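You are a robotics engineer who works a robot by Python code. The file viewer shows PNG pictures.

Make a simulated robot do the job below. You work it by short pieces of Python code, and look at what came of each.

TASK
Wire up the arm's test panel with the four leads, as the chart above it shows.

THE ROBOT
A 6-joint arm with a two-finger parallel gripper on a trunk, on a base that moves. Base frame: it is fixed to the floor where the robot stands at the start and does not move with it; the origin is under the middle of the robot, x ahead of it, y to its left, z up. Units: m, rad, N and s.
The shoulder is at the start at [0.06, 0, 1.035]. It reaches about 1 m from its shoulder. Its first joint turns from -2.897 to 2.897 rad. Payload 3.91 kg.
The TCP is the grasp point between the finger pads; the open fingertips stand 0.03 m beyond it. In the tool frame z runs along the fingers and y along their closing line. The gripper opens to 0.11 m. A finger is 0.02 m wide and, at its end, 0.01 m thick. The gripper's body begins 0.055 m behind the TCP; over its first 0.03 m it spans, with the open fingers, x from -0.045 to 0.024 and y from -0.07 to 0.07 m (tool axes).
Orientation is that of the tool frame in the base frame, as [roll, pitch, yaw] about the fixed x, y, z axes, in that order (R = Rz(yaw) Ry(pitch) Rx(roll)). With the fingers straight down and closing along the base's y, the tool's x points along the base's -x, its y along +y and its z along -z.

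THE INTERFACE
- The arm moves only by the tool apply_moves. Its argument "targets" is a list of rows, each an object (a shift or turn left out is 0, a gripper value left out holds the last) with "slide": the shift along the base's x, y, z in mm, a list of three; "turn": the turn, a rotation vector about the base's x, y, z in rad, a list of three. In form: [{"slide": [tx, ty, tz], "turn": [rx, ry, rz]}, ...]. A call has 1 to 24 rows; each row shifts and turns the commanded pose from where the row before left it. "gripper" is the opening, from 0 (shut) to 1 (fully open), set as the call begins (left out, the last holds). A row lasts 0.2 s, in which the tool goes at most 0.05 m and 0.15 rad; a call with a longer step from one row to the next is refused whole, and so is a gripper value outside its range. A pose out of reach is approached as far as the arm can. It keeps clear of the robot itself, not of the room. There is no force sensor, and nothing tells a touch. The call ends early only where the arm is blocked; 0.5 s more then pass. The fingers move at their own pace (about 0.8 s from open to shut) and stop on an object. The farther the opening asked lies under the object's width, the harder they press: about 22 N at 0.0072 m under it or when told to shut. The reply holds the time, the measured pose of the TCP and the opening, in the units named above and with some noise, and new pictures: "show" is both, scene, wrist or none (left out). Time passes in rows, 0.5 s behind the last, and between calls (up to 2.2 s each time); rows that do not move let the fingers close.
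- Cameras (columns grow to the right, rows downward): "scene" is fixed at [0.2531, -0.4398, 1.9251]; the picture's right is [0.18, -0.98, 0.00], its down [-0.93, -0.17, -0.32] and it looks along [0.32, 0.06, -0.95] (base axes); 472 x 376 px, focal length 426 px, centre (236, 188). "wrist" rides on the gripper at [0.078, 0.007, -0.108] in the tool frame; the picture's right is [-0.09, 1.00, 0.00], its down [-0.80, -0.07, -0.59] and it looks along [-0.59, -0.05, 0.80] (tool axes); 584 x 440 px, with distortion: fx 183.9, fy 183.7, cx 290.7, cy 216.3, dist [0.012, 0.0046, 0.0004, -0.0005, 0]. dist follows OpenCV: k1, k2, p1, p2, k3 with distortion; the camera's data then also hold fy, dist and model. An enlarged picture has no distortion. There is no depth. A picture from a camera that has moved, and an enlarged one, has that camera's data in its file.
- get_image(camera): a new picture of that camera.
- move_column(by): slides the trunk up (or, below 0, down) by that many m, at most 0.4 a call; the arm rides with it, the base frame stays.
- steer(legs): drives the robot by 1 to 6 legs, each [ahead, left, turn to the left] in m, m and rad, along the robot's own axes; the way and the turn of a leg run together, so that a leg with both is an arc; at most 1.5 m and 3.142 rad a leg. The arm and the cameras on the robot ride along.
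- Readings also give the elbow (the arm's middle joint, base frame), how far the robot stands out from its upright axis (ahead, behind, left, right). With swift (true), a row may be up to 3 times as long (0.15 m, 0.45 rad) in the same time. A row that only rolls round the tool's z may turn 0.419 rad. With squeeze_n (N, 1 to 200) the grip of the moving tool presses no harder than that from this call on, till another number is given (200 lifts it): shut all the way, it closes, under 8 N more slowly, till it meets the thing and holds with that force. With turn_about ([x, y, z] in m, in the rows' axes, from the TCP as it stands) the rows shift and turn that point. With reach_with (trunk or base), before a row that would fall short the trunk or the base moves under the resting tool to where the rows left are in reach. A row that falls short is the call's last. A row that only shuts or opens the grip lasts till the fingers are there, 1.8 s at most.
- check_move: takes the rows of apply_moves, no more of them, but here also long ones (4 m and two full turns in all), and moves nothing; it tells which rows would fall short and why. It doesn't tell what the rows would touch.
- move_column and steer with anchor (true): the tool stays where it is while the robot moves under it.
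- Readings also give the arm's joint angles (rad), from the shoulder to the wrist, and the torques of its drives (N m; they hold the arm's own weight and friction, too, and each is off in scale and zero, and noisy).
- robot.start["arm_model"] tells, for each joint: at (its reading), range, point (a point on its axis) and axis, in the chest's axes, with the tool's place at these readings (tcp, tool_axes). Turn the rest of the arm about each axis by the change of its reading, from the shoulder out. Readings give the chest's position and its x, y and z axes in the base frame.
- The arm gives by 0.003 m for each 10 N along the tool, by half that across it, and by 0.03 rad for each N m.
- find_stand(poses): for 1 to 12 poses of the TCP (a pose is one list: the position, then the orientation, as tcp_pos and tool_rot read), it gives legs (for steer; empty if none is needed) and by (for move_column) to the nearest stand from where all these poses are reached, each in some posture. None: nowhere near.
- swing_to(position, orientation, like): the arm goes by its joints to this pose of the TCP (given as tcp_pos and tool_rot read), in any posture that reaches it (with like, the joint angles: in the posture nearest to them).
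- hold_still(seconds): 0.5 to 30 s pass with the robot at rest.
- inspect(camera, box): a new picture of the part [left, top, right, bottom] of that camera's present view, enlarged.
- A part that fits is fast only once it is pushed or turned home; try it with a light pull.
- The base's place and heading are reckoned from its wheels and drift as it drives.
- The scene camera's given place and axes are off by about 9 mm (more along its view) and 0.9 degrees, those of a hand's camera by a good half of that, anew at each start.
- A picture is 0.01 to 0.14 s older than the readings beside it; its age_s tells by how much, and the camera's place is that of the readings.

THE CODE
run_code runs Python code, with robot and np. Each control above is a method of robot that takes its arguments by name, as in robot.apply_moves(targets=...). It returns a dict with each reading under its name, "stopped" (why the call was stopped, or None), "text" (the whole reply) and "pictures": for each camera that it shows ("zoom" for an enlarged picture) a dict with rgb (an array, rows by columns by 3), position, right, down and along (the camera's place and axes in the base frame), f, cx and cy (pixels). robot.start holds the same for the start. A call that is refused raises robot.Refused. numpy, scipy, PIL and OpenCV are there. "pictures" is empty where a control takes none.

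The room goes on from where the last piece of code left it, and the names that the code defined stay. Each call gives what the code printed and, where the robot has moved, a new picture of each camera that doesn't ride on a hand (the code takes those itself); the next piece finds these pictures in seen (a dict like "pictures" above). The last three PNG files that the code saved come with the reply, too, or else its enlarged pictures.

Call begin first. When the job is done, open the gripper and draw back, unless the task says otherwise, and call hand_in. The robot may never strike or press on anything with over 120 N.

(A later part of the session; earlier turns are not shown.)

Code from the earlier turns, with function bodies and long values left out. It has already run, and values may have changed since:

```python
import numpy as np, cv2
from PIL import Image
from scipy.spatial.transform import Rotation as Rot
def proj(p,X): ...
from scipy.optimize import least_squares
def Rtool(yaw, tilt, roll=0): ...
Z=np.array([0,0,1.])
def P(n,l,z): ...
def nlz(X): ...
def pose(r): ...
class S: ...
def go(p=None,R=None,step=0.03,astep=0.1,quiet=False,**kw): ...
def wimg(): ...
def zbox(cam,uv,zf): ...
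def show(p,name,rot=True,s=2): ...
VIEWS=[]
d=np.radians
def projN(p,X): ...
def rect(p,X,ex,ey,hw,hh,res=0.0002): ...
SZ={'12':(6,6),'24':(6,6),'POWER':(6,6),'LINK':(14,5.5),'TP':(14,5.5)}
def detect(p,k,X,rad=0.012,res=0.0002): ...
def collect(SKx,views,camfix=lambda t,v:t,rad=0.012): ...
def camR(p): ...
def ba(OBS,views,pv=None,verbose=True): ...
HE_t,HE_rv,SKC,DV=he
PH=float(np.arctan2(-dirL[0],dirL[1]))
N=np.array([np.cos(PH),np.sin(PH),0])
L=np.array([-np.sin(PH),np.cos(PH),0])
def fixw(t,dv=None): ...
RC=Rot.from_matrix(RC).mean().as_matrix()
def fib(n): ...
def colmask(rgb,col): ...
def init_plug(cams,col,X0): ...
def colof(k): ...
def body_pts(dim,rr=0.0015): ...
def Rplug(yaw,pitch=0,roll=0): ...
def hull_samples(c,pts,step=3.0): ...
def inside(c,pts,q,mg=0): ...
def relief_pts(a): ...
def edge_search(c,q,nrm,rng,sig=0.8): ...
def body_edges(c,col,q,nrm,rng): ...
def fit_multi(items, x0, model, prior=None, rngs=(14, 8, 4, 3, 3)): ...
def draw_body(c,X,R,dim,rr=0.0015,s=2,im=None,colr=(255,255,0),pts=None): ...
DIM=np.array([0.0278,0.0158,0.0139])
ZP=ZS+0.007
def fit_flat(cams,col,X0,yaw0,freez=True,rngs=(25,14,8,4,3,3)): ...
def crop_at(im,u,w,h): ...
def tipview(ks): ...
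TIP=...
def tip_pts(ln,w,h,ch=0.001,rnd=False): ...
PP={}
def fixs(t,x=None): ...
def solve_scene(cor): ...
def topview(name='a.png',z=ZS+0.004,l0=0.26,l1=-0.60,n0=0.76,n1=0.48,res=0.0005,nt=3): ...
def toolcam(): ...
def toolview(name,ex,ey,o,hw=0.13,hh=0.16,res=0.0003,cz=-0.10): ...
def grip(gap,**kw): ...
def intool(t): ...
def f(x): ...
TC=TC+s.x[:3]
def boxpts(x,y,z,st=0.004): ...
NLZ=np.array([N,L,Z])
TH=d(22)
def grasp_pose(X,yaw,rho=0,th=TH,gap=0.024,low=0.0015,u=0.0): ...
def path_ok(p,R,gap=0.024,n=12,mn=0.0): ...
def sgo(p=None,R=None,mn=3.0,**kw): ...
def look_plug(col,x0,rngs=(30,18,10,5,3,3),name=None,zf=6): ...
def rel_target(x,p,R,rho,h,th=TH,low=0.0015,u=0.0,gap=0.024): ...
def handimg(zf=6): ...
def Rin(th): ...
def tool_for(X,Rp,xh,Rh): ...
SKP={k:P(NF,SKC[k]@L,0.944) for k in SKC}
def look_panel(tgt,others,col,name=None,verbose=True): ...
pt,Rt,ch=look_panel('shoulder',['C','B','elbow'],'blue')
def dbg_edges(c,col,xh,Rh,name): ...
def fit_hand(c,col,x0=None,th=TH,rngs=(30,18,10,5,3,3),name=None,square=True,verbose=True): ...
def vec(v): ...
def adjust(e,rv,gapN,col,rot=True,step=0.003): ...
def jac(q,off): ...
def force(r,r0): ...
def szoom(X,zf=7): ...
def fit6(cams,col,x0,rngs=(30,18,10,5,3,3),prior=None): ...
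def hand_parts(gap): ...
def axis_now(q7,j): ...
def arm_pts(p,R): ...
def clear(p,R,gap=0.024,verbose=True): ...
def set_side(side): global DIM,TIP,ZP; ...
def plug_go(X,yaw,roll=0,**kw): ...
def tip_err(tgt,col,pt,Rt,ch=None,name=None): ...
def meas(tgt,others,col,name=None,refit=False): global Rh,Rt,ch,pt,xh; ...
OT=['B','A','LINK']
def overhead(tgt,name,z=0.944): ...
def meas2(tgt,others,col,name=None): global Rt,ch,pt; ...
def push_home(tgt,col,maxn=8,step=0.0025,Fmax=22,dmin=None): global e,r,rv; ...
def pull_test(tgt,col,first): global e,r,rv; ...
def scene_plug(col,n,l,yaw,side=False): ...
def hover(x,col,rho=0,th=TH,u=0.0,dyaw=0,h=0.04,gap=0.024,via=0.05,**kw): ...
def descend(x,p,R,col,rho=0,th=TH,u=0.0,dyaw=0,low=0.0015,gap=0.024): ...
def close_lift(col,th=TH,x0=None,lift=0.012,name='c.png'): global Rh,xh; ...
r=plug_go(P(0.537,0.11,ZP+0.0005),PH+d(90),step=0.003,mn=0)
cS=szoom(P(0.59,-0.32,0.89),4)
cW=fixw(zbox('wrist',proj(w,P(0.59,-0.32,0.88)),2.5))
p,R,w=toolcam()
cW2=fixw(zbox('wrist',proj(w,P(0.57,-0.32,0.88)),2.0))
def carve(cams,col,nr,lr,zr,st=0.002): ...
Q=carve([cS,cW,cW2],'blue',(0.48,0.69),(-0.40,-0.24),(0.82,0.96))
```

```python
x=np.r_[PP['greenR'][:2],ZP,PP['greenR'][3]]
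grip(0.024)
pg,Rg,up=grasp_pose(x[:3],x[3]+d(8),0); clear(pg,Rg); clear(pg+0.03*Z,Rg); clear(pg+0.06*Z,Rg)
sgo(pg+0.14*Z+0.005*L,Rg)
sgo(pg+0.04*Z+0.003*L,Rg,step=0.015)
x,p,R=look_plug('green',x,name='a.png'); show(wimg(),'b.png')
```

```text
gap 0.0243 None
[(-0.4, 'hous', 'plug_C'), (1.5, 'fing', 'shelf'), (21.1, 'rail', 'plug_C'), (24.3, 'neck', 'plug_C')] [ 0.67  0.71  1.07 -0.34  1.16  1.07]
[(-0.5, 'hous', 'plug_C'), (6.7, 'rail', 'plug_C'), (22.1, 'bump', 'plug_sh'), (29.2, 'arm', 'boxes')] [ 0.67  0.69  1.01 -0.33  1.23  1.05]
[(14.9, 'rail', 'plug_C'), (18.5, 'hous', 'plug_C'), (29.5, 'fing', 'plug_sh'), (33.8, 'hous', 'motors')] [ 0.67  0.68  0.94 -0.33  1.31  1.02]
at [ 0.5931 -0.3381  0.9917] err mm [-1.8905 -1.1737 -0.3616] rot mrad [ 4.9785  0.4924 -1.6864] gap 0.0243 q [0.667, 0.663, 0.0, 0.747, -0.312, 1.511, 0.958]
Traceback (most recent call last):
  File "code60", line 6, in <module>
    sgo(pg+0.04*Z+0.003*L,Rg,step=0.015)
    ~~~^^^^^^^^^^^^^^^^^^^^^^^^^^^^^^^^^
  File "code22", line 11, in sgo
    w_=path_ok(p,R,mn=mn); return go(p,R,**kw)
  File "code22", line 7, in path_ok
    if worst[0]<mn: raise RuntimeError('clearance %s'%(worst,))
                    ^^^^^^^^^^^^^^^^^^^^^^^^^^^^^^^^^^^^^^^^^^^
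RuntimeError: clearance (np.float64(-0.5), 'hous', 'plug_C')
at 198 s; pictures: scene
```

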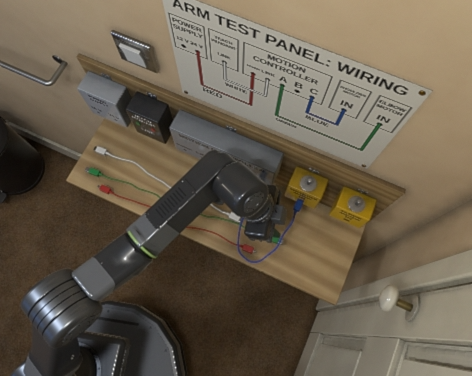

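```python
pg,Rg,up=grasp_pose(x[:3],x[3]+d(8),d(4)); clear(pg,Rg); clear(pg+0.03*up,Rg)
sgo(pg+0.12*up+0.003*L,Rg)
sgo(pg+0.04*up+0.001*L,Rg,step=0.015)
x,p,R=look_plug('green',x,name='a.png'); show(wimg(),'b.png')
```

```text
[(1.4, 'fing', 'shelf'), (7.0, 'hous', 'plug_C'), (18.7, 'rail', 'plug_C'), (30.3, 'bump', 'plug_sh')] [ 0.68  0.68  1.1  -0.31  1.09  1.07]
[(7.7, 'hous', 'plug_C'), (13.1, 'rail', 'plug_C'), (29.9, 'bump', 'plug_sh'), (31.4, 'fing', 'shelf')] [ 0.69  0.66  1.05 -0.3   1.16  1.05]
at [ 0.5831 -0.3423  0.9714] err mm [-1.9603 -1.2567 -1.827 ] rot mrad [ 8.0785  0.224  -3.2439] gap 0.0243 q [0.693, 0.613, 0.0, 0.873, -0.267, 1.379, 0.976]
at [ 0.5886 -0.3427  0.8923] err mm [-1.9931 -0.8481 -1.1219] rot mrad [ 8.0785  0.224  -3.2439] gap 0.0243 q [0.689, 0.649, 0.0, 1.04, -0.286, 1.185, 1.037]
plug [ 596.7025 -352.032   826.3702] yaw -85.61 res 0.26 156 in tool [14.5521  2.9402 66.1627]
at 201 s; pictures: scene, a.png, b.png
```

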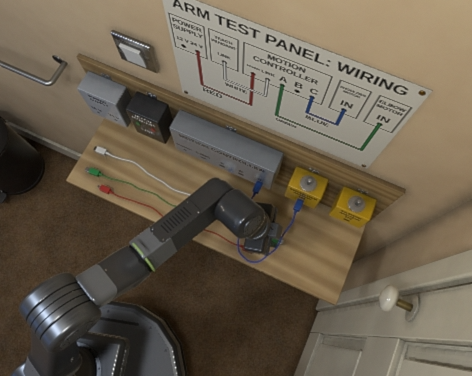

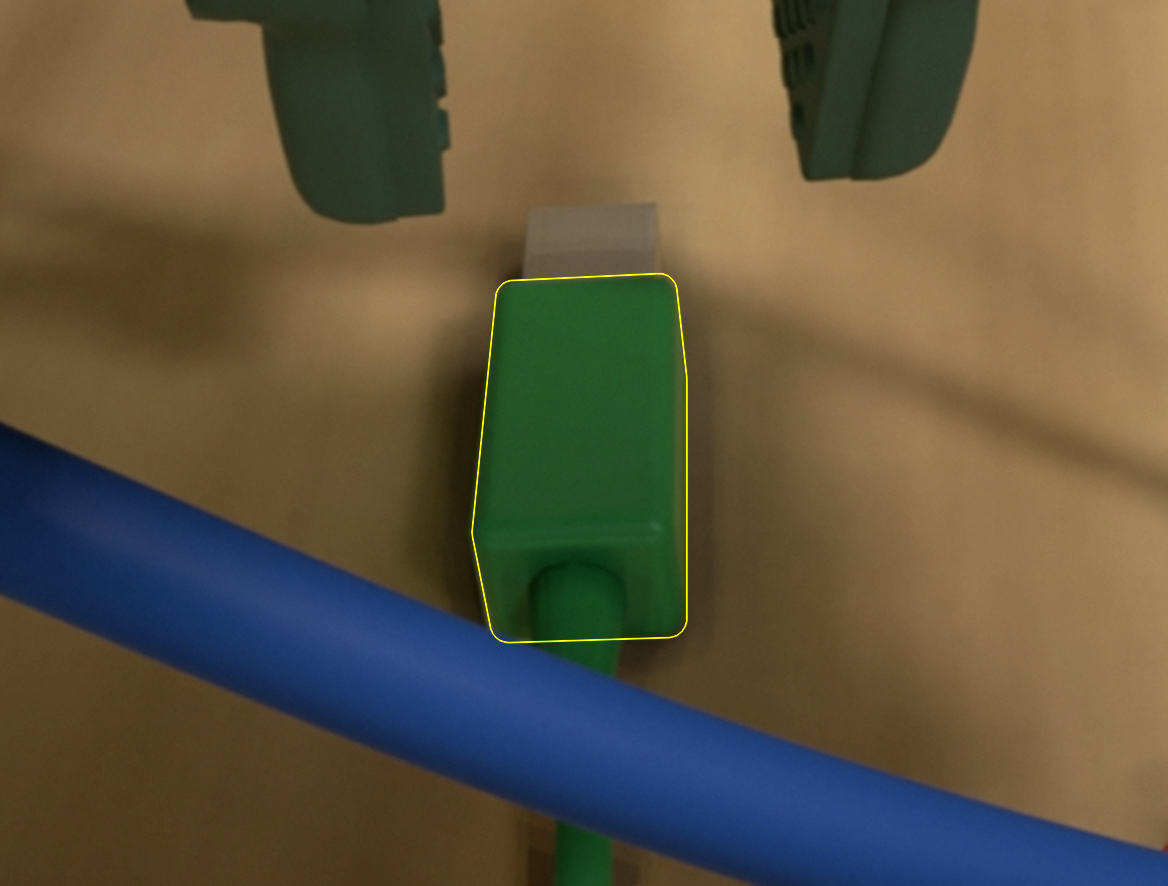

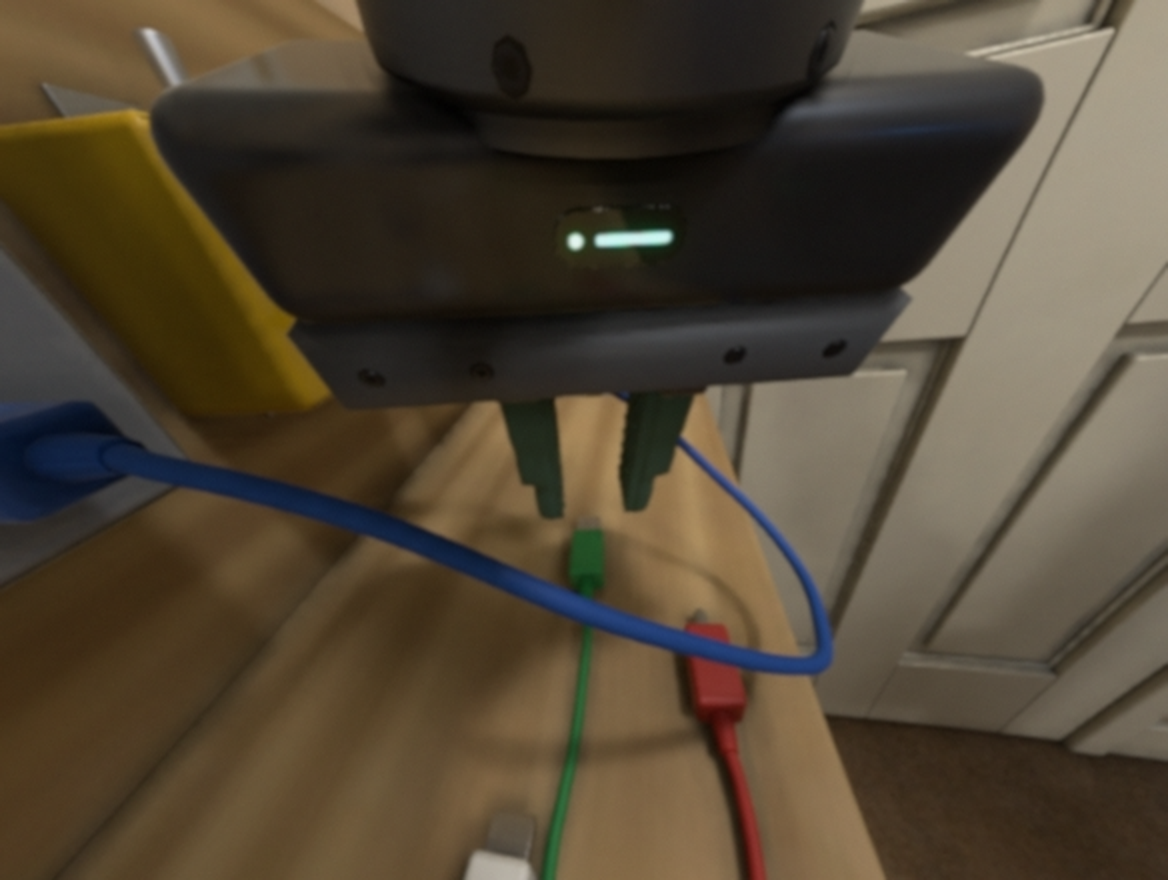

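```python
yaw=x[3]+d(8); xt=x.copy(); xt[3]=yaw
a,B=rel_target(xt,p,R,d(4),0.005); r=go(a,B,step=0.007); print(r['joint torques'])
x,p,R=look_plug('green',x,name='a.png',rngs=(14,8,5,3,3))
xt=x.copy(); xt[3]=yaw; a,B=rel_target(xt,p,R,d(4),0.0); r=go(a,S.R,step=0.002); print(r['joint torques'])
x,p,R=look_plug('green',x,name='b.png',rngs=(14,8,5,3,3)); xt=x.copy(); xt[3]=yaw; rel_target(xt,p,R,d(4),0.0); show(wimg(),'c.png',s=1.5)
```

```text
to go mm [  5.2646   1.5318 -33.9982] mrad [-7.3283 -0.9652  9.0604]
at [ 0.5933 -0.3412  0.8595] err mm [-2.5039 -0.8173  0.0763] rot mrad [11.6465 -0.3707 -1.923 ] gap 0.0243 q [0.682, 0.675, 0.0, 1.096, -0.302, 1.103, 1.063]
[-0.81, -23.44, 0.18, -4.95, -1.05, -0.18, 0.09]
plug [ 597.7768 -350.8774  825.348 ] yaw -85.43 res 0.33 142 in tool [ 2.4264 -0.0053 35.0231]
to go mm [ 0.5273  0.5383 -5.7945] mrad [-1.2243 -0.1456 -1.6379]
at [ 0.5945 -0.3399  0.8539] err mm [-1.8352 -0.079   0.2708] rot mrad [11.6465 -0.3707 -1.923 ] gap 0.0243 q [0.682, 0.681, 0.0, 1.107, -0.304, 1.089, 1.068]
[0.01, -23.15, 0.14, -5.03, -1.03, -0.31, 0.09]
plug [ 597.1484 -352.0713  824.5407] yaw -85.52 res 0.34 147 in tool [-0.1764 -0.3253 30.0889]
to go mm [-0.0111 -0.2089 -0.2629] mrad [-0.0137  1.136  -0.967 ]
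at 204 s; pictures: scene, a.png, b.png, c.png
```

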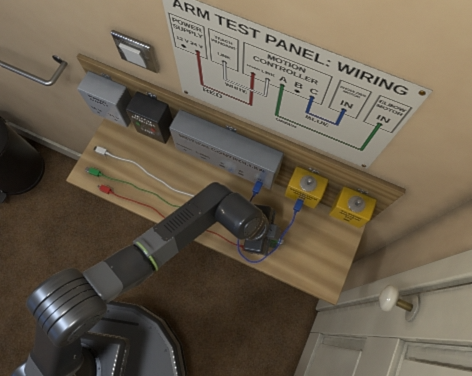

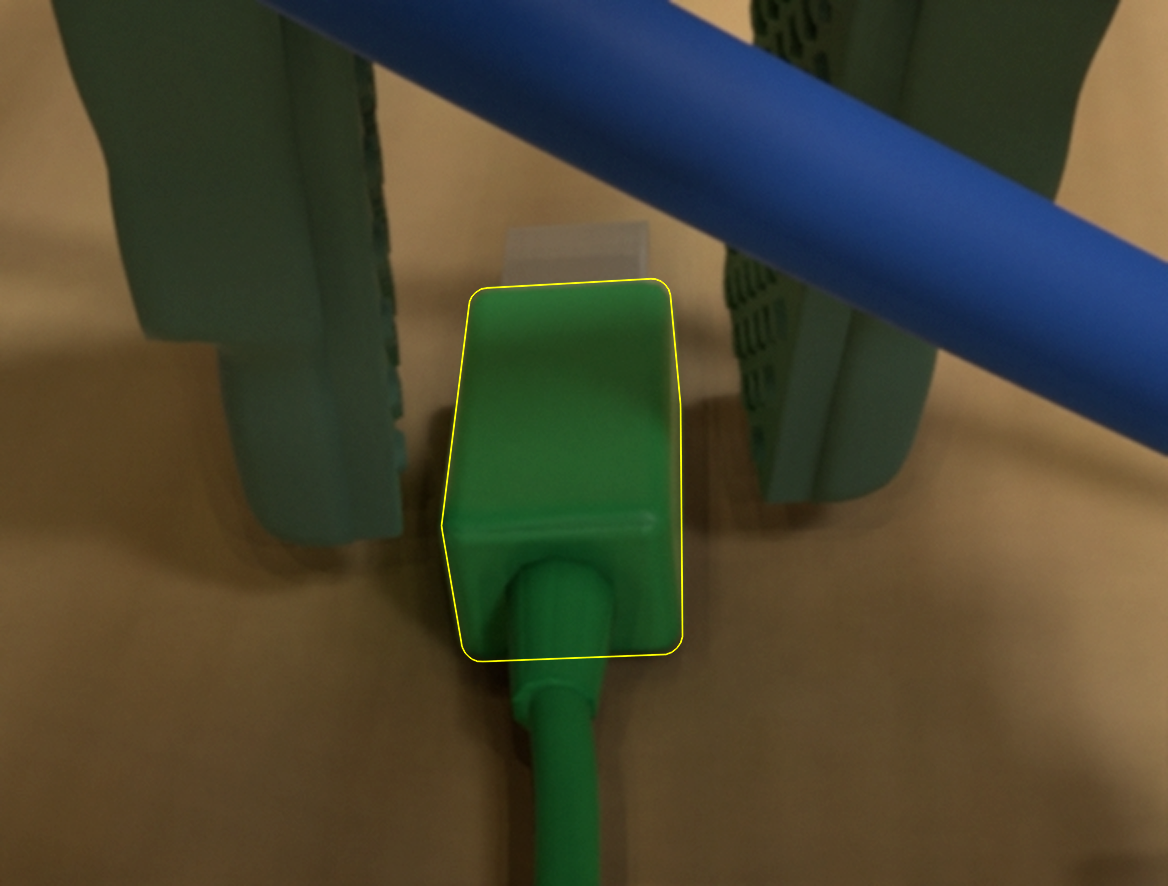

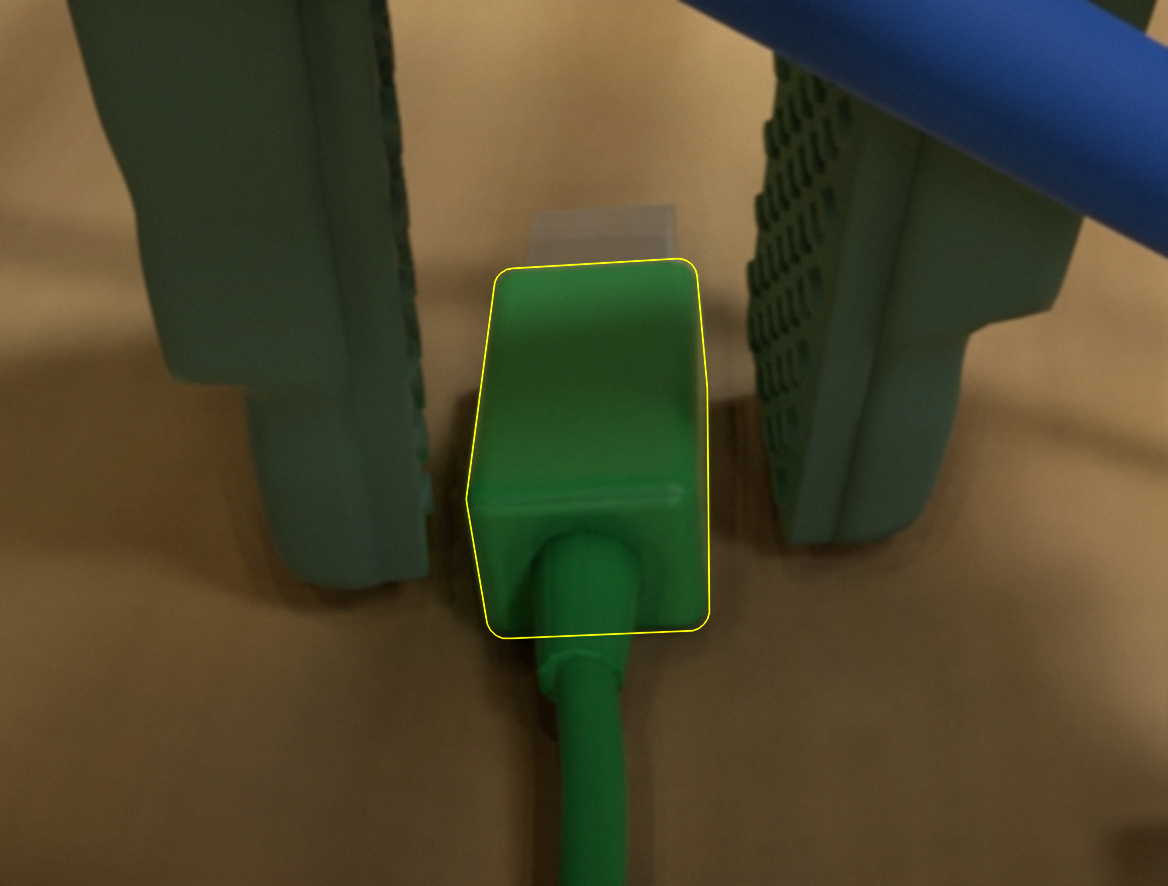

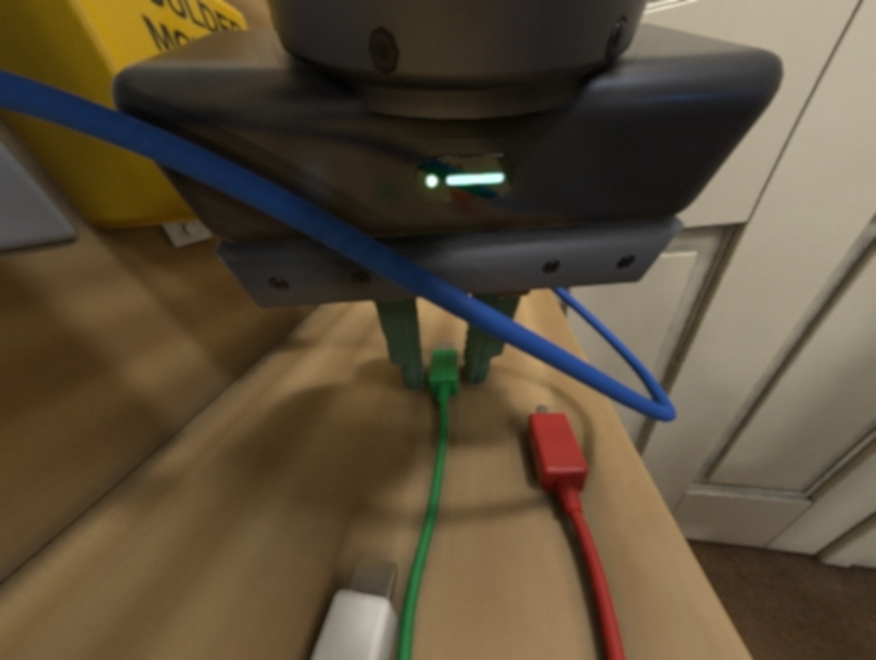

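```python
close_lift('green',name='a.png')
sgo(S.p+0.04*up+0.004*L,step=0.008)
sgo(S.p+0.02*Z+0.022*L,step=0.008)
sgo(S.p+0.05*Z,step=0.008)
show(wimg(),'b.png')
```

```text
gap 0.0154 None
in hand mm [-0.14 -0.46 35.34] roll,pitch,yaw deg [ 5.34 20.17 -0.09] res 0.46 67 tip [-20.15  -0.5   53.46]
gap 0.0154
Traceback (most recent call last):
  File "code63", line 3, in <module>
    sgo(S.p+0.04*up+0.004*L,step=0.008)
    ~~~^^^^^^^^^^^^^^^^^^^^^^^^^^^^^^^^
  File "code22", line 11, in sgo
    w_=path_ok(p,R,mn=mn); return go(p,R,**kw)
  File "code22", line 7, in path_ok
    if worst[0]<mn: raise RuntimeError('clearance %s'%(worst,))
                    ^^^^^^^^^^^^^^^^^^^^^^^^^^^^^^^^^^^^^^^^^^^
RuntimeError: clearance (np.float64(2.9), 'hous', 'plug_C')
at 205 s; pictures: scene, a.png
```

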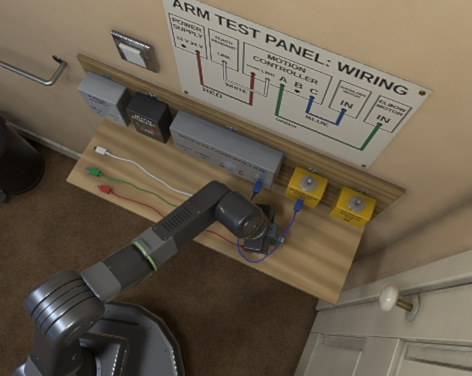

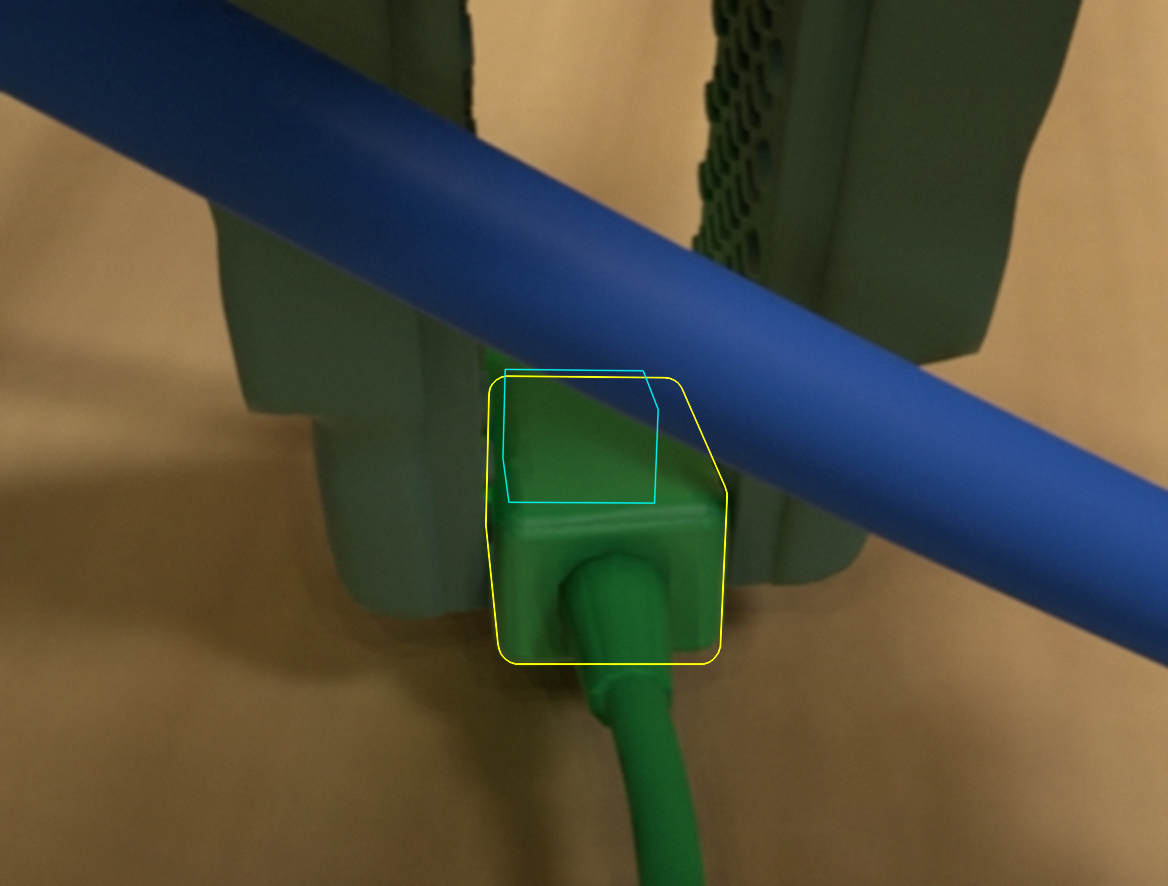

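```python
sgo(S.p+0.04*up-0.006*N+0.002*L,step=0.008)
sgo(S.p+0.02*Z+0.022*L,step=0.008)
sgo(S.p+0.05*Z,step=0.008)
c=handimg(); xh,Rh=fit_hand(c,'green',np.array([-0.0003,0,0.0295,0,0,0]),name='a.png')
show(wimg(),'b.png')
```

```text
at [ 0.5848 -0.3384  0.906 ] err mm [-2.789   0.0059  0.4683] rot mrad [ 7.3691  0.698  -2.6721] gap 0.0154 q [0.684, 0.628, 0.0, 1.04, -0.291, 1.199, 1.031]
at [ 0.584  -0.3163  0.9256] err mm [-3.5838  0.1353  0.0683] rot mrad [ 7.3691  0.698  -2.6721] gap 0.0154 q [0.649, 0.597, 0.0, 1.038, -0.297, 1.243, 1.056]
at [ 0.5861 -0.3174  0.9742] err mm [-1.483  -1.0338 -1.3317] rot mrad [ 3.6155 -0.9593 -0.2917] gap 0.0154 q [0.648, 0.586, 0.0, 0.913, -0.286, 1.372, 1.016]
in hand mm [-0.8  -0.01 29.69] roll,pitch,yaw deg [ 2.16 -0.65  0.6 ] res 0.14 112 tip [-25.94   0.27  39.52]
at 210 s; pictures: scene, a.png, b.png
```

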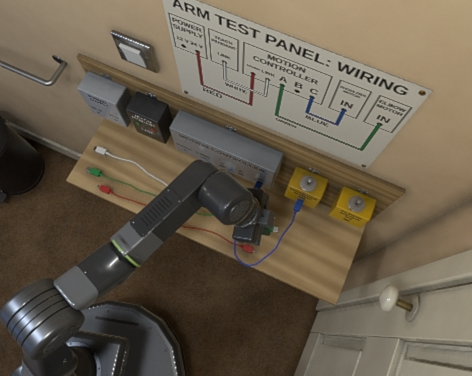

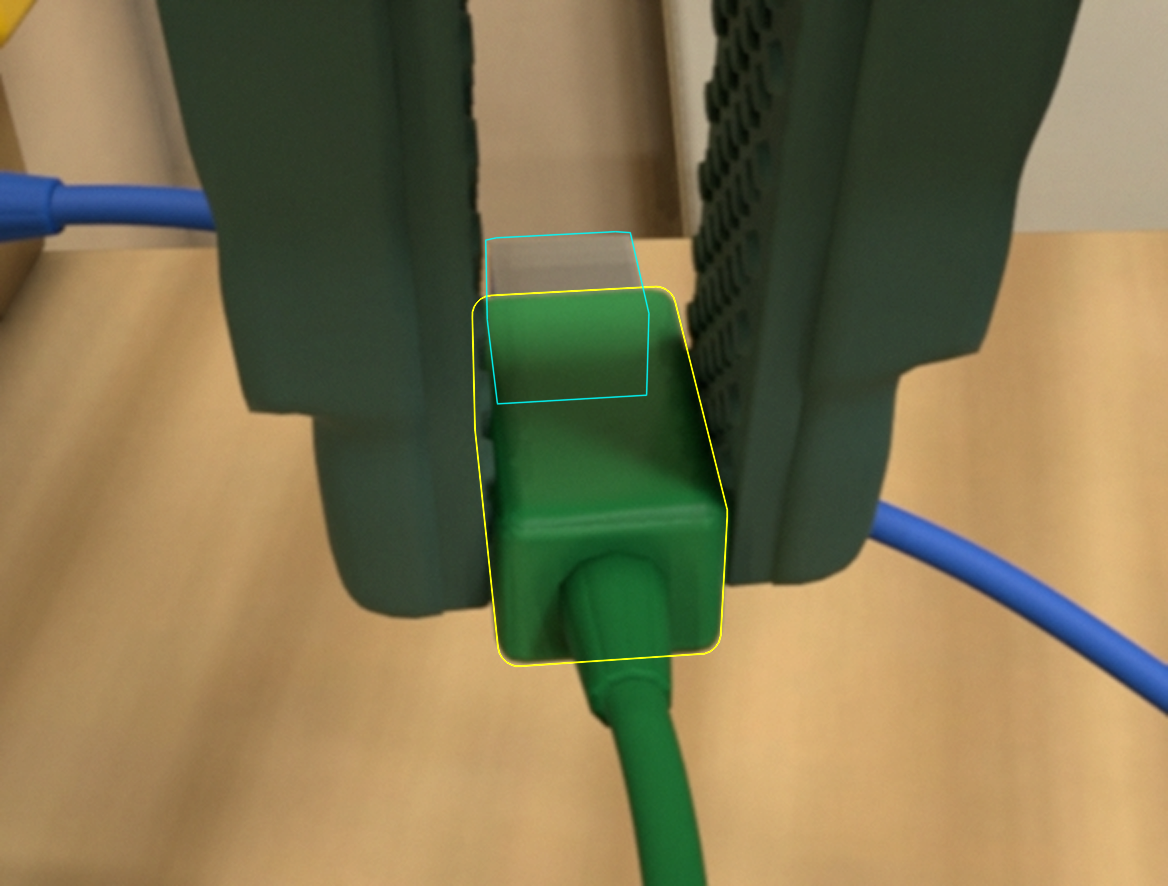

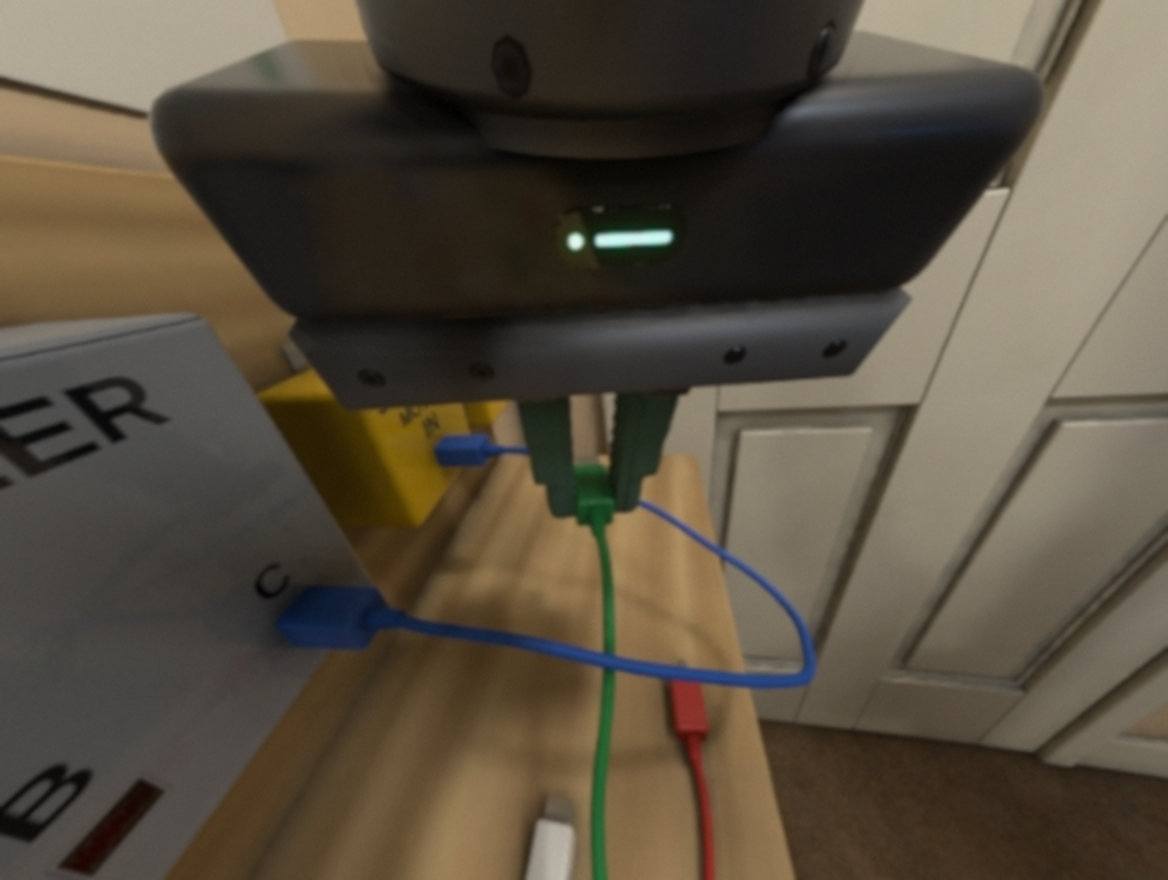

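```python
plug_go(P(0.585,-0.42,0.948),PH-d(75),step=0.008)
plug_go(P(0.60,-0.475,0.945),PH-d(40),step=0.008,astep=0.08)
plug_go(SKP['elbow']-(0.027+0.022)*N,PH,step=0.008,astep=0.08)
OT=['B','A','LINK']
pt,Rt,ch=look_panel('elbow',OT,'green'); xh,Rh=fit_hand(ch,'green',xh,rngs=(10,5,3,3),square=False); fit_hand(ch,'green',xh,rngs=(10,5,3,3))
e,rv=tip_err('elbow','green',pt,Rt,ch,'a.png'); show(wimg(),'b.png')
```

```text
at [ 0.5803 -0.4102  0.9749] err mm [-2.8118 -1.626  -0.4358] rot mrad [ 8.4059  2.2623 -2.3772] gap 0.0154 q [0.782, 0.752, 0.0, 0.637, -0.288, 1.524, 0.791]
at [ 0.5894 -0.4679  0.9721] err mm [-2.5121 -1.2081 -0.2358] rot mrad [ 1.672   3.4303 -3.6049] gap 0.0154 q [0.906, 0.82, 0.0, 0.487, -0.066, 1.468, 0.07]
Traceback (most recent call last):
  File "code65", line 4, in <module>
    plug_go(SKP['elbow']-(0.027+0.022)*N,PH,step=0.008,astep=0.08)
    ~~~~~~~^^^^^^^^^^^^^^^^^^^^^^^^^^^^^^^^^^^^^^^^^^^^^^^^^^^^^^^
  File "code49", line 3, in plug_go
    a,B=tool_for(X,Rplug(yaw,0,roll),xh,Rh); return sgo(a,B,**kw)
                                                    ~~~^^^^^^^^^^
  File "code22", line 11, in sgo
    w_=path_ok(p,R,mn=mn); return go(p,R,**kw)
  File "code22", line 7, in path_ok
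    if worst[0]<mn: raise RuntimeError('clearance %s'%(worst,))
                    ^^^^^^^^^^^^^^^^^^^^^^^^^^^^^^^^^^^^^^^^^^^
RuntimeError: clearance (-99, 'ik', 'reach')
at 215 s; pictures: scene
```

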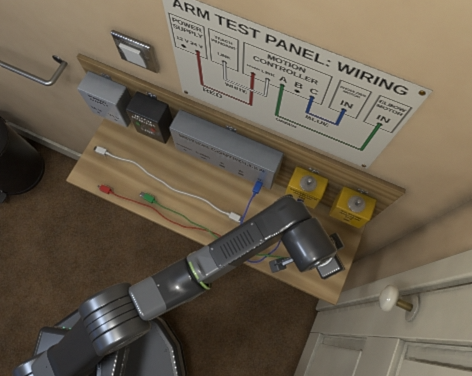

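```python
def column(by):
    r=robot.move_column(by=by,anchor=True); S.last=r; a,B=pose(r); print(r['stopped'],'drift mm',nlz(a-S.p)*1000,r['chest position'],r['joint angles'],r['finger_gap']); S.p,S.R=a,B
column(0.30)
plug_go(SKP['elbow']-(0.027+0.022)*N,PH,step=0.008,astep=0.08)
OT=['B','A','LINK']
pt,Rt,ch=look_panel('elbow',OT,'green'); xh,Rh=fit_hand(ch,'green',xh,rngs=(10,5,3,3),square=False); fit_hand(ch,'green',xh,rngs=(10,5,3,3))
e,rv=tip_err('elbow','green',pt,Rt,ch,'a.png'); show(wimg(),'b.png')
```

```text
None drift mm [-1.3859 -1.5111 -0.9358] [0.0004, -0.0025, 1.0834] [0.906, 0.997, 0.0, 1.021, -0.096, 0.759, 0.136] 0.0153
at [ 0.6233 -0.4865  0.9718] err mm [-0.206   1.2286  0.4642] rot mrad [ 3.7565 -3.2774  2.0886] gap 0.0153 q [0.977, 1.105, 0.0, 0.73, 0.25, 1.005, -0.801]
seen [] res [] corr [0. 0. 0.] [0. 0. 0.]
in hand mm [-0.75 -0.04 29.74] roll,pitch,yaw deg [ 1.14 -0.43 -0.03] res 0.28 100 tip [-25.86  -0.05  39.67]
in hand mm [-0.73 -0.04 29.7 ] roll,pitch,yaw deg [ 1.06 -0.4  -0.04] res 0.28 100 tip [-25.83  -0.06  39.64]
tip-socket (N,L,z) mm [-24.93  -0.74  -0.77] roll,pitch,yaw mrad [-15.8   1.4  -7.8]
at 222 s; pictures: scene, a.png, b.png
```

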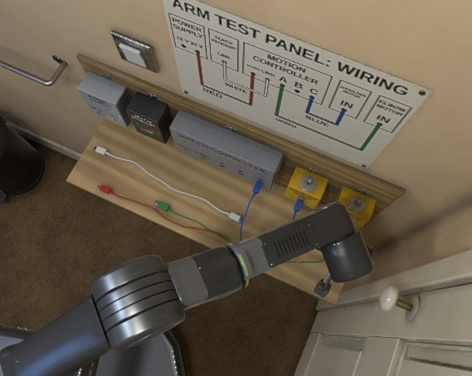

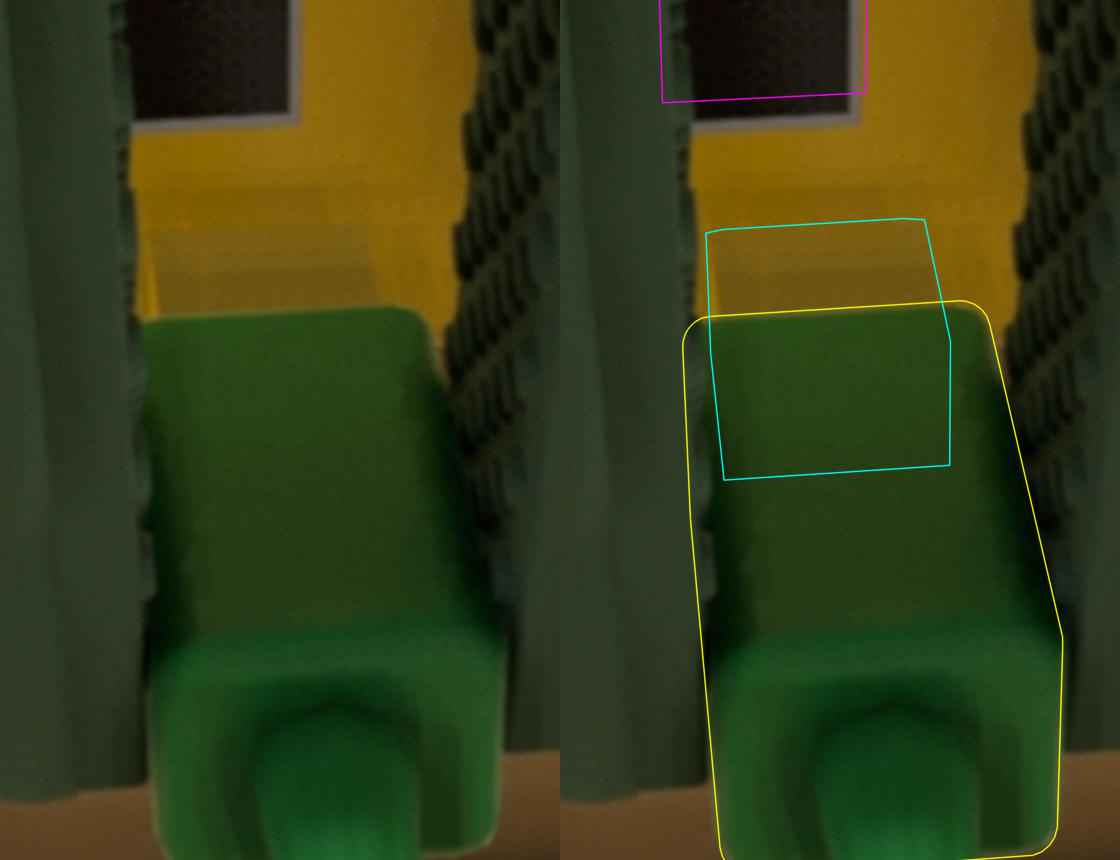

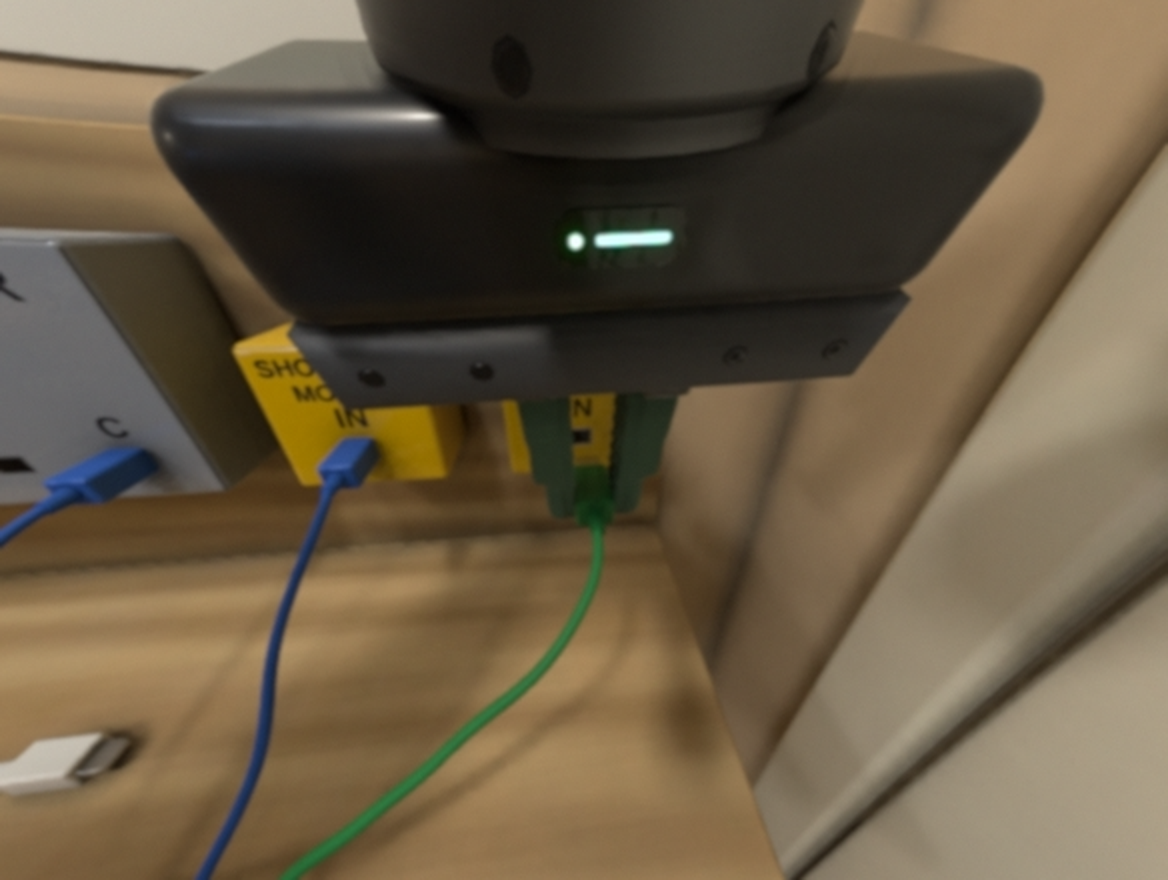

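```python
def ortho_ref(X,hw,hh,res=0.0001,vi=None):
    out=[]
    for i,v in enumerate(VIEWS):
        if vi is not None and i not in vi: continue
        for t in v['tiles']:
            c=fixw(t,DV[i]); im,G,ok=rect(c,X,-L,-Z,hw,hh,res)
            if ok.all(): out.append((np.linalg.norm(X-c['position']),i,im))
    out.sort(key=lambda o:o[0]); return out
rows=[]
for k in ['elbow','shoulder','C','TP','24']:
    o=ortho_ref(SKP[k]+0.015*Z,0.018,0.022,0.0002)[:7]; row=[]
    for dist,i,im in o:
        im=np.clip(im*1.5,0,255).astype(np.uint8); cv2.putText(im,str(i),(2,14),0,0.5,(255,0,0),1); cv2.drawMarker(im,(90,110),(255,0,0),cv2.MARKER_CROSS,8,1); row.append(im)
    while len(row)<7: row.append(np.zeros_like(row[0]))
    rows.append(np.hstack(row))
Image.fromarray(np.vstack(rows)).save('a.png')
```

```text
at 222 s; pictures: a.png
```

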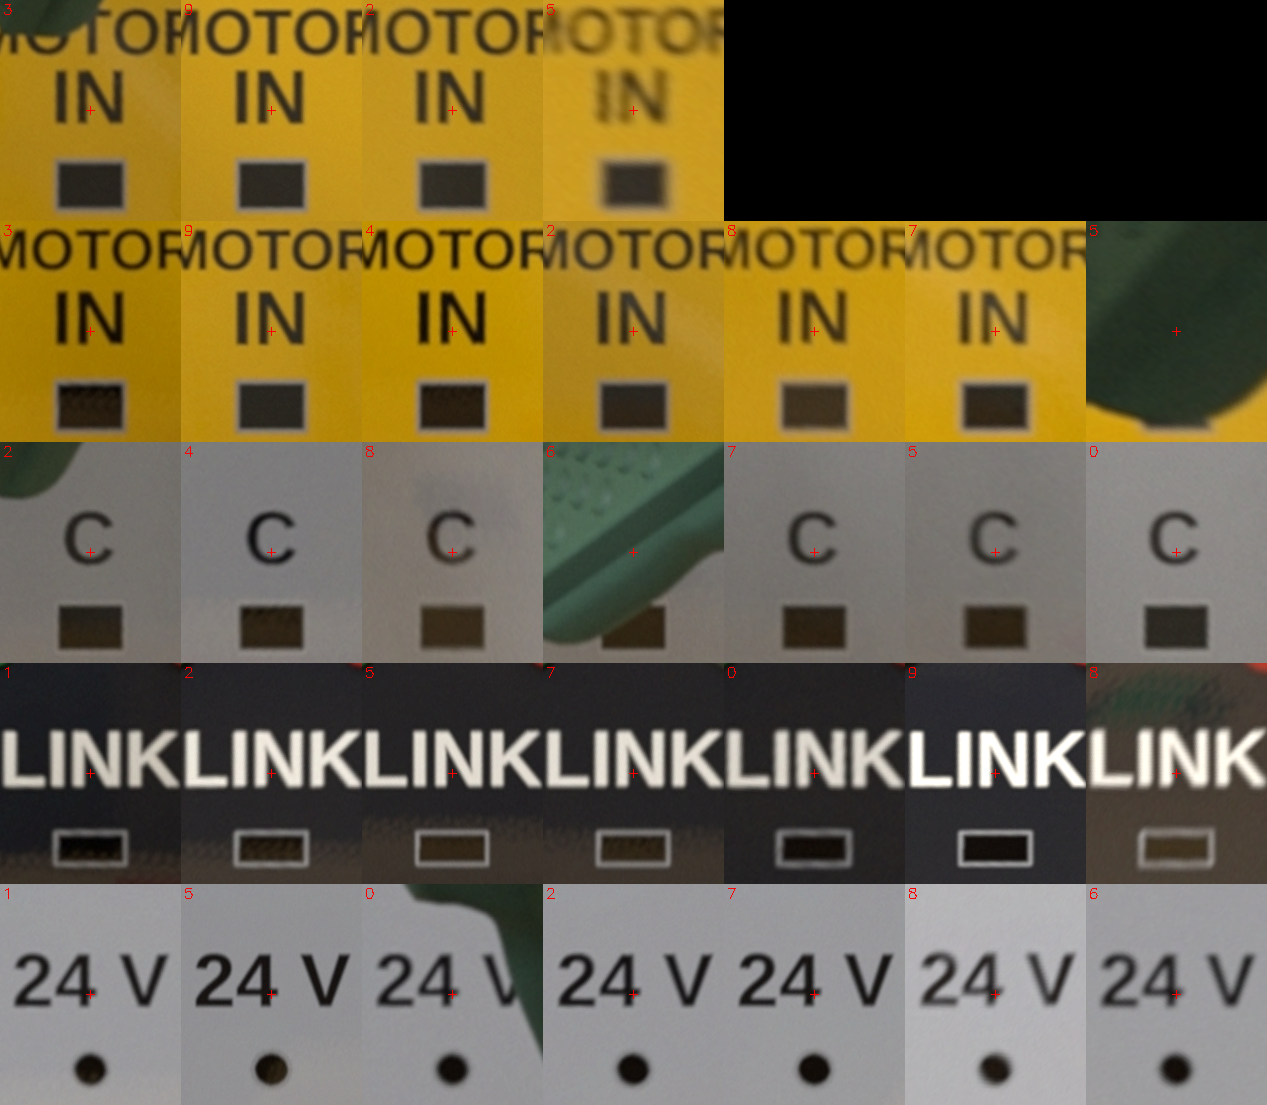

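```python
LM={}
def addlm(name,X,hw,hh):
    o=ortho_ref(X,hw,hh,0.0001)[:5]; gs=[]
    for dist,i,im in o:
        g=im[...,:2].astype(np.float32).mean(2); gs.append((g-g.mean())/g.std())
    m=np.median(gs,0); gs=[g for g in gs if (g*m).mean()/m.std()>0.93][:3]
    LM[name]=(X,hw,hh,np.mean(gs,0).astype(np.float32)); return len(gs)
for k in SKP:
    hw={'TP':0.012,'LINK':0.012,'POWER':0.012,'24':0.012,'12':0.012}.get(k,0.008)
    print(k,addlm('t'+k,SKP[k]+0.0177*Z,hw,0.007),end='; ')
addlm('nelbow',SKP['elbow']+0.0177*Z-0.0027*L,0.0052,0.0065)
def detect_lm(c,k,rad=0.003):
    X,hw,hh,T_=LM[k]; im,G,ok=rect(c,X,-L,-Z,hw+rad,hh+rad,0.0001)
    if not ok.all(): return None
    g=im[...,:2].astype(np.float32).mean(2); m=cv2.matchTemplate(g,T_,cv2.TM_CCOEFF_NORMED); _,mx,_,(u,v)=cv2.minMaxLoc(m)
    if mx<0.85 or min(u,v)<1 or u>m.shape[1]-2 or v>m.shape[0]-2: return None
    du=0.5*(m[v,u-1]-m[v,u+1])/(m[v,u-1]-2*mx+m[v,u+1]); dv=0.5*(m[v-1,u]-m[v+1,u])/(m[v-1,u]-2*mx+m[v+1,u])
    Xc=X+((u+du)*1e-4-rad)*(-L)+((v+dv)*1e-4-rad)*(-Z)
    return dict(uv=projN(c,Xc),w=mx,h=0)
def look_panel(tgt,others,col,name=None,verbose=True):
    p,R,w=toolcam(); obs=[]; g=S.last['finger_gap']/2
    occ=[p+boxpts((-.010,.010),(a,b),(-.055,.030),0.05)@R.T for a,b in((g,g+.016),(-g-.016,-g))]+[p+boxpts((-.019,.019),(-.053,.053),(-.12,-.055),0.2)@R.T]
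    if col: occ+=[p+(xh[:3]+tip_pts(*TIP[col])@Rh.T)@R.T,p+(xh[:3]+body_pts(DIM)@Rh.T)@R.T]
    ct=fixw(zbox('wrist',proj(w,p+R@np.array([-0.012,0,0.030])),6)); tl=[ct]
    for k in [tgt]+others:
        X,hw,hh=(LM[k][0],LM[k][1],LM[k][2]) if k in LM else (SKP[k],SZ[k][0]/2000+.0003,SZ[k][1]/2000+.0003)
        cs=np.array([X+a*L*hw+b*Z*hh for a in(-1,1) for b in(-1,1)])
        if k not in LM and any(inside(ct,o,projN(ct,cs),0).any() for o in occ): continue
        c=None
        for t in tl:
            u=projN(t,cs)
            if u.min()>28 and u[:,0].max()<t['rgb'].shape[1]-28 and u[:,1].max()<t['rgb'].shape[0]-28: c=t
        if c is None: c=fixw(zbox('wrist',proj(w,X),5)); tl.append(c)
        dt=detect_lm(c,k) if k in LM else detect(c,k,X,0.004,0.0001)[0]
        if dt: obs.append((k,np.array([(dt['uv'][0]-c['cx'])/c['f'],(dt['uv'][1]-c['cy'])/c['f']]),round(dt['w'],2),X))
    Rc=camR(ct); pc=ct['position']
    def f(x):
        Rn=Rot.from_rotvec(x[3:]).as_matrix()@Rc; o=[]
        for k,xy,_,X in obs:
            v=Rn.T@(X-pc-x[:3]); o.append((v[:2]/v[2]-xy)/0.0004)
        return np.concatenate(o+[x[:3]/0.0015,x[3:]/0.002])
    s=least_squares(f,np.zeros(6),x_scale=1e-3,loss='soft_l1',f_scale=2)
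    Rn=Rot.from_rotvec(s.x[3:]).as_matrix()@Rc; Rt=Rn@RC.T; pt=pc+s.x[:3]-Rt@TC
    if verbose or len(obs)<3 or np.abs(s.fun[:-6]).max()>2: print('seen',[(o[0],float(o[2])) for o in obs],'res',np.round(s.fun[:-6],1),'corr',np.round(nlz(s.x[:3])*1000,1),np.round(nlz(s.x[3:])*1000,1))
    return pt,Rt,intool(ct)
OT=['nelbow','tshoulder','tC']
pt,Rt,ch=look_panel('elbow',OT,'green'); e,rv=tip_err('elbow','green',pt,Rt,ch,'a.png')
```

```text
12 3; 24 3; A 3; B 3; C 3; shoulder 3; elbow 3; LINK 3; POWER 3; TP 3; seen [('nelbow', 0.99)] res [-0.  0.] corr [ 0.4 -1.   0.9] [-0.2 -0.3 -0.3]
tip-socket (N,L,z) mm [-24.54  -1.79   0.21] roll,pitch,yaw mrad [-16.    1.   -8.1]
at 222 s; pictures: a.png
```

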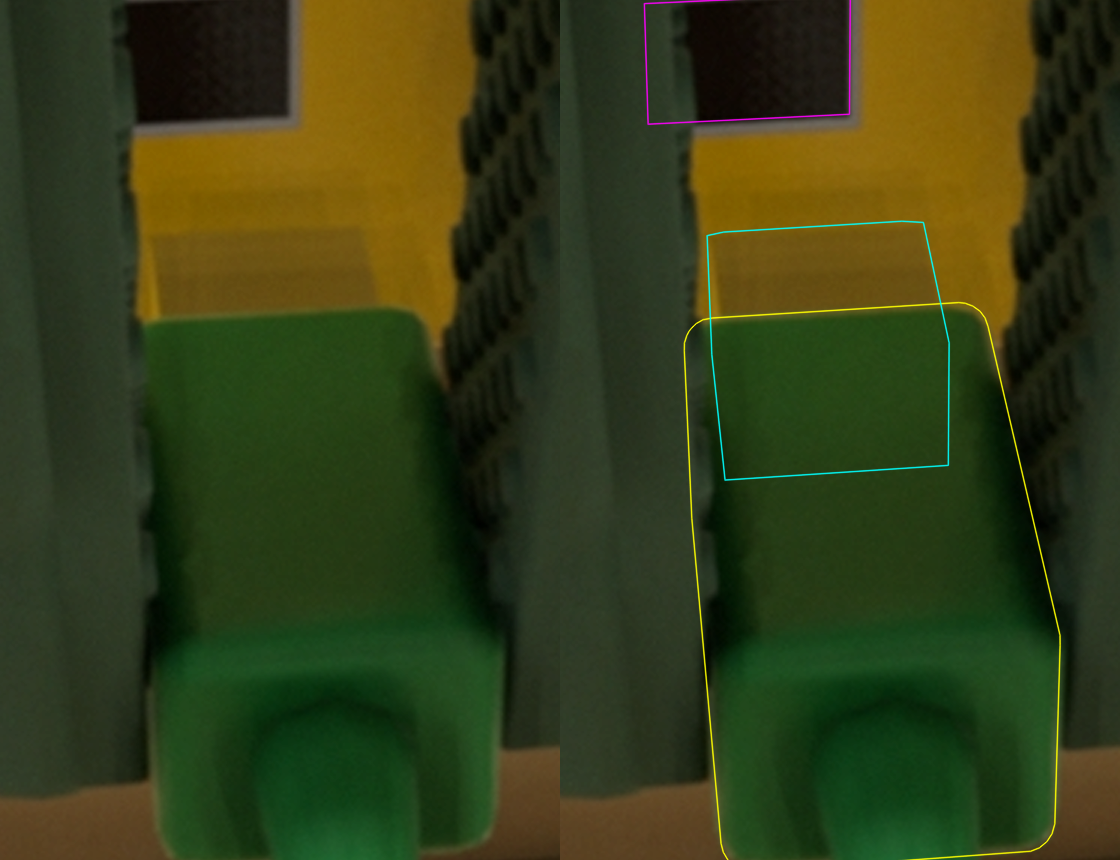

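```python
p,R,w=toolcam(); ims=[]
for k in ['tshoulder','tC']:
    X=LM[k][0]; c=fixw(zbox('wrist',proj(w,X),5)); im,G,ok=rect(c,X,-L,-Z,0.025,0.025,0.0001); print(ok.mean(),proj(w,X),detect_lm(c,k,0.007)); im=np.clip(im*1.5,0,255).astype(np.uint8)
    cv2.rectangle(im,(170,180),(330,320),(255,0,0),1); ims.append(im)
Image.fromarray(np.hstack(ims)).save('a.png')
```

```text
1.0 [406.1384 232.4305] None
1.0 [524.3479 228.1362] {'uv': array([316.4295, 210.2482]), 'w': 0.9738419055938721, 'h': 0}
at 222 s; pictures: a.png
```

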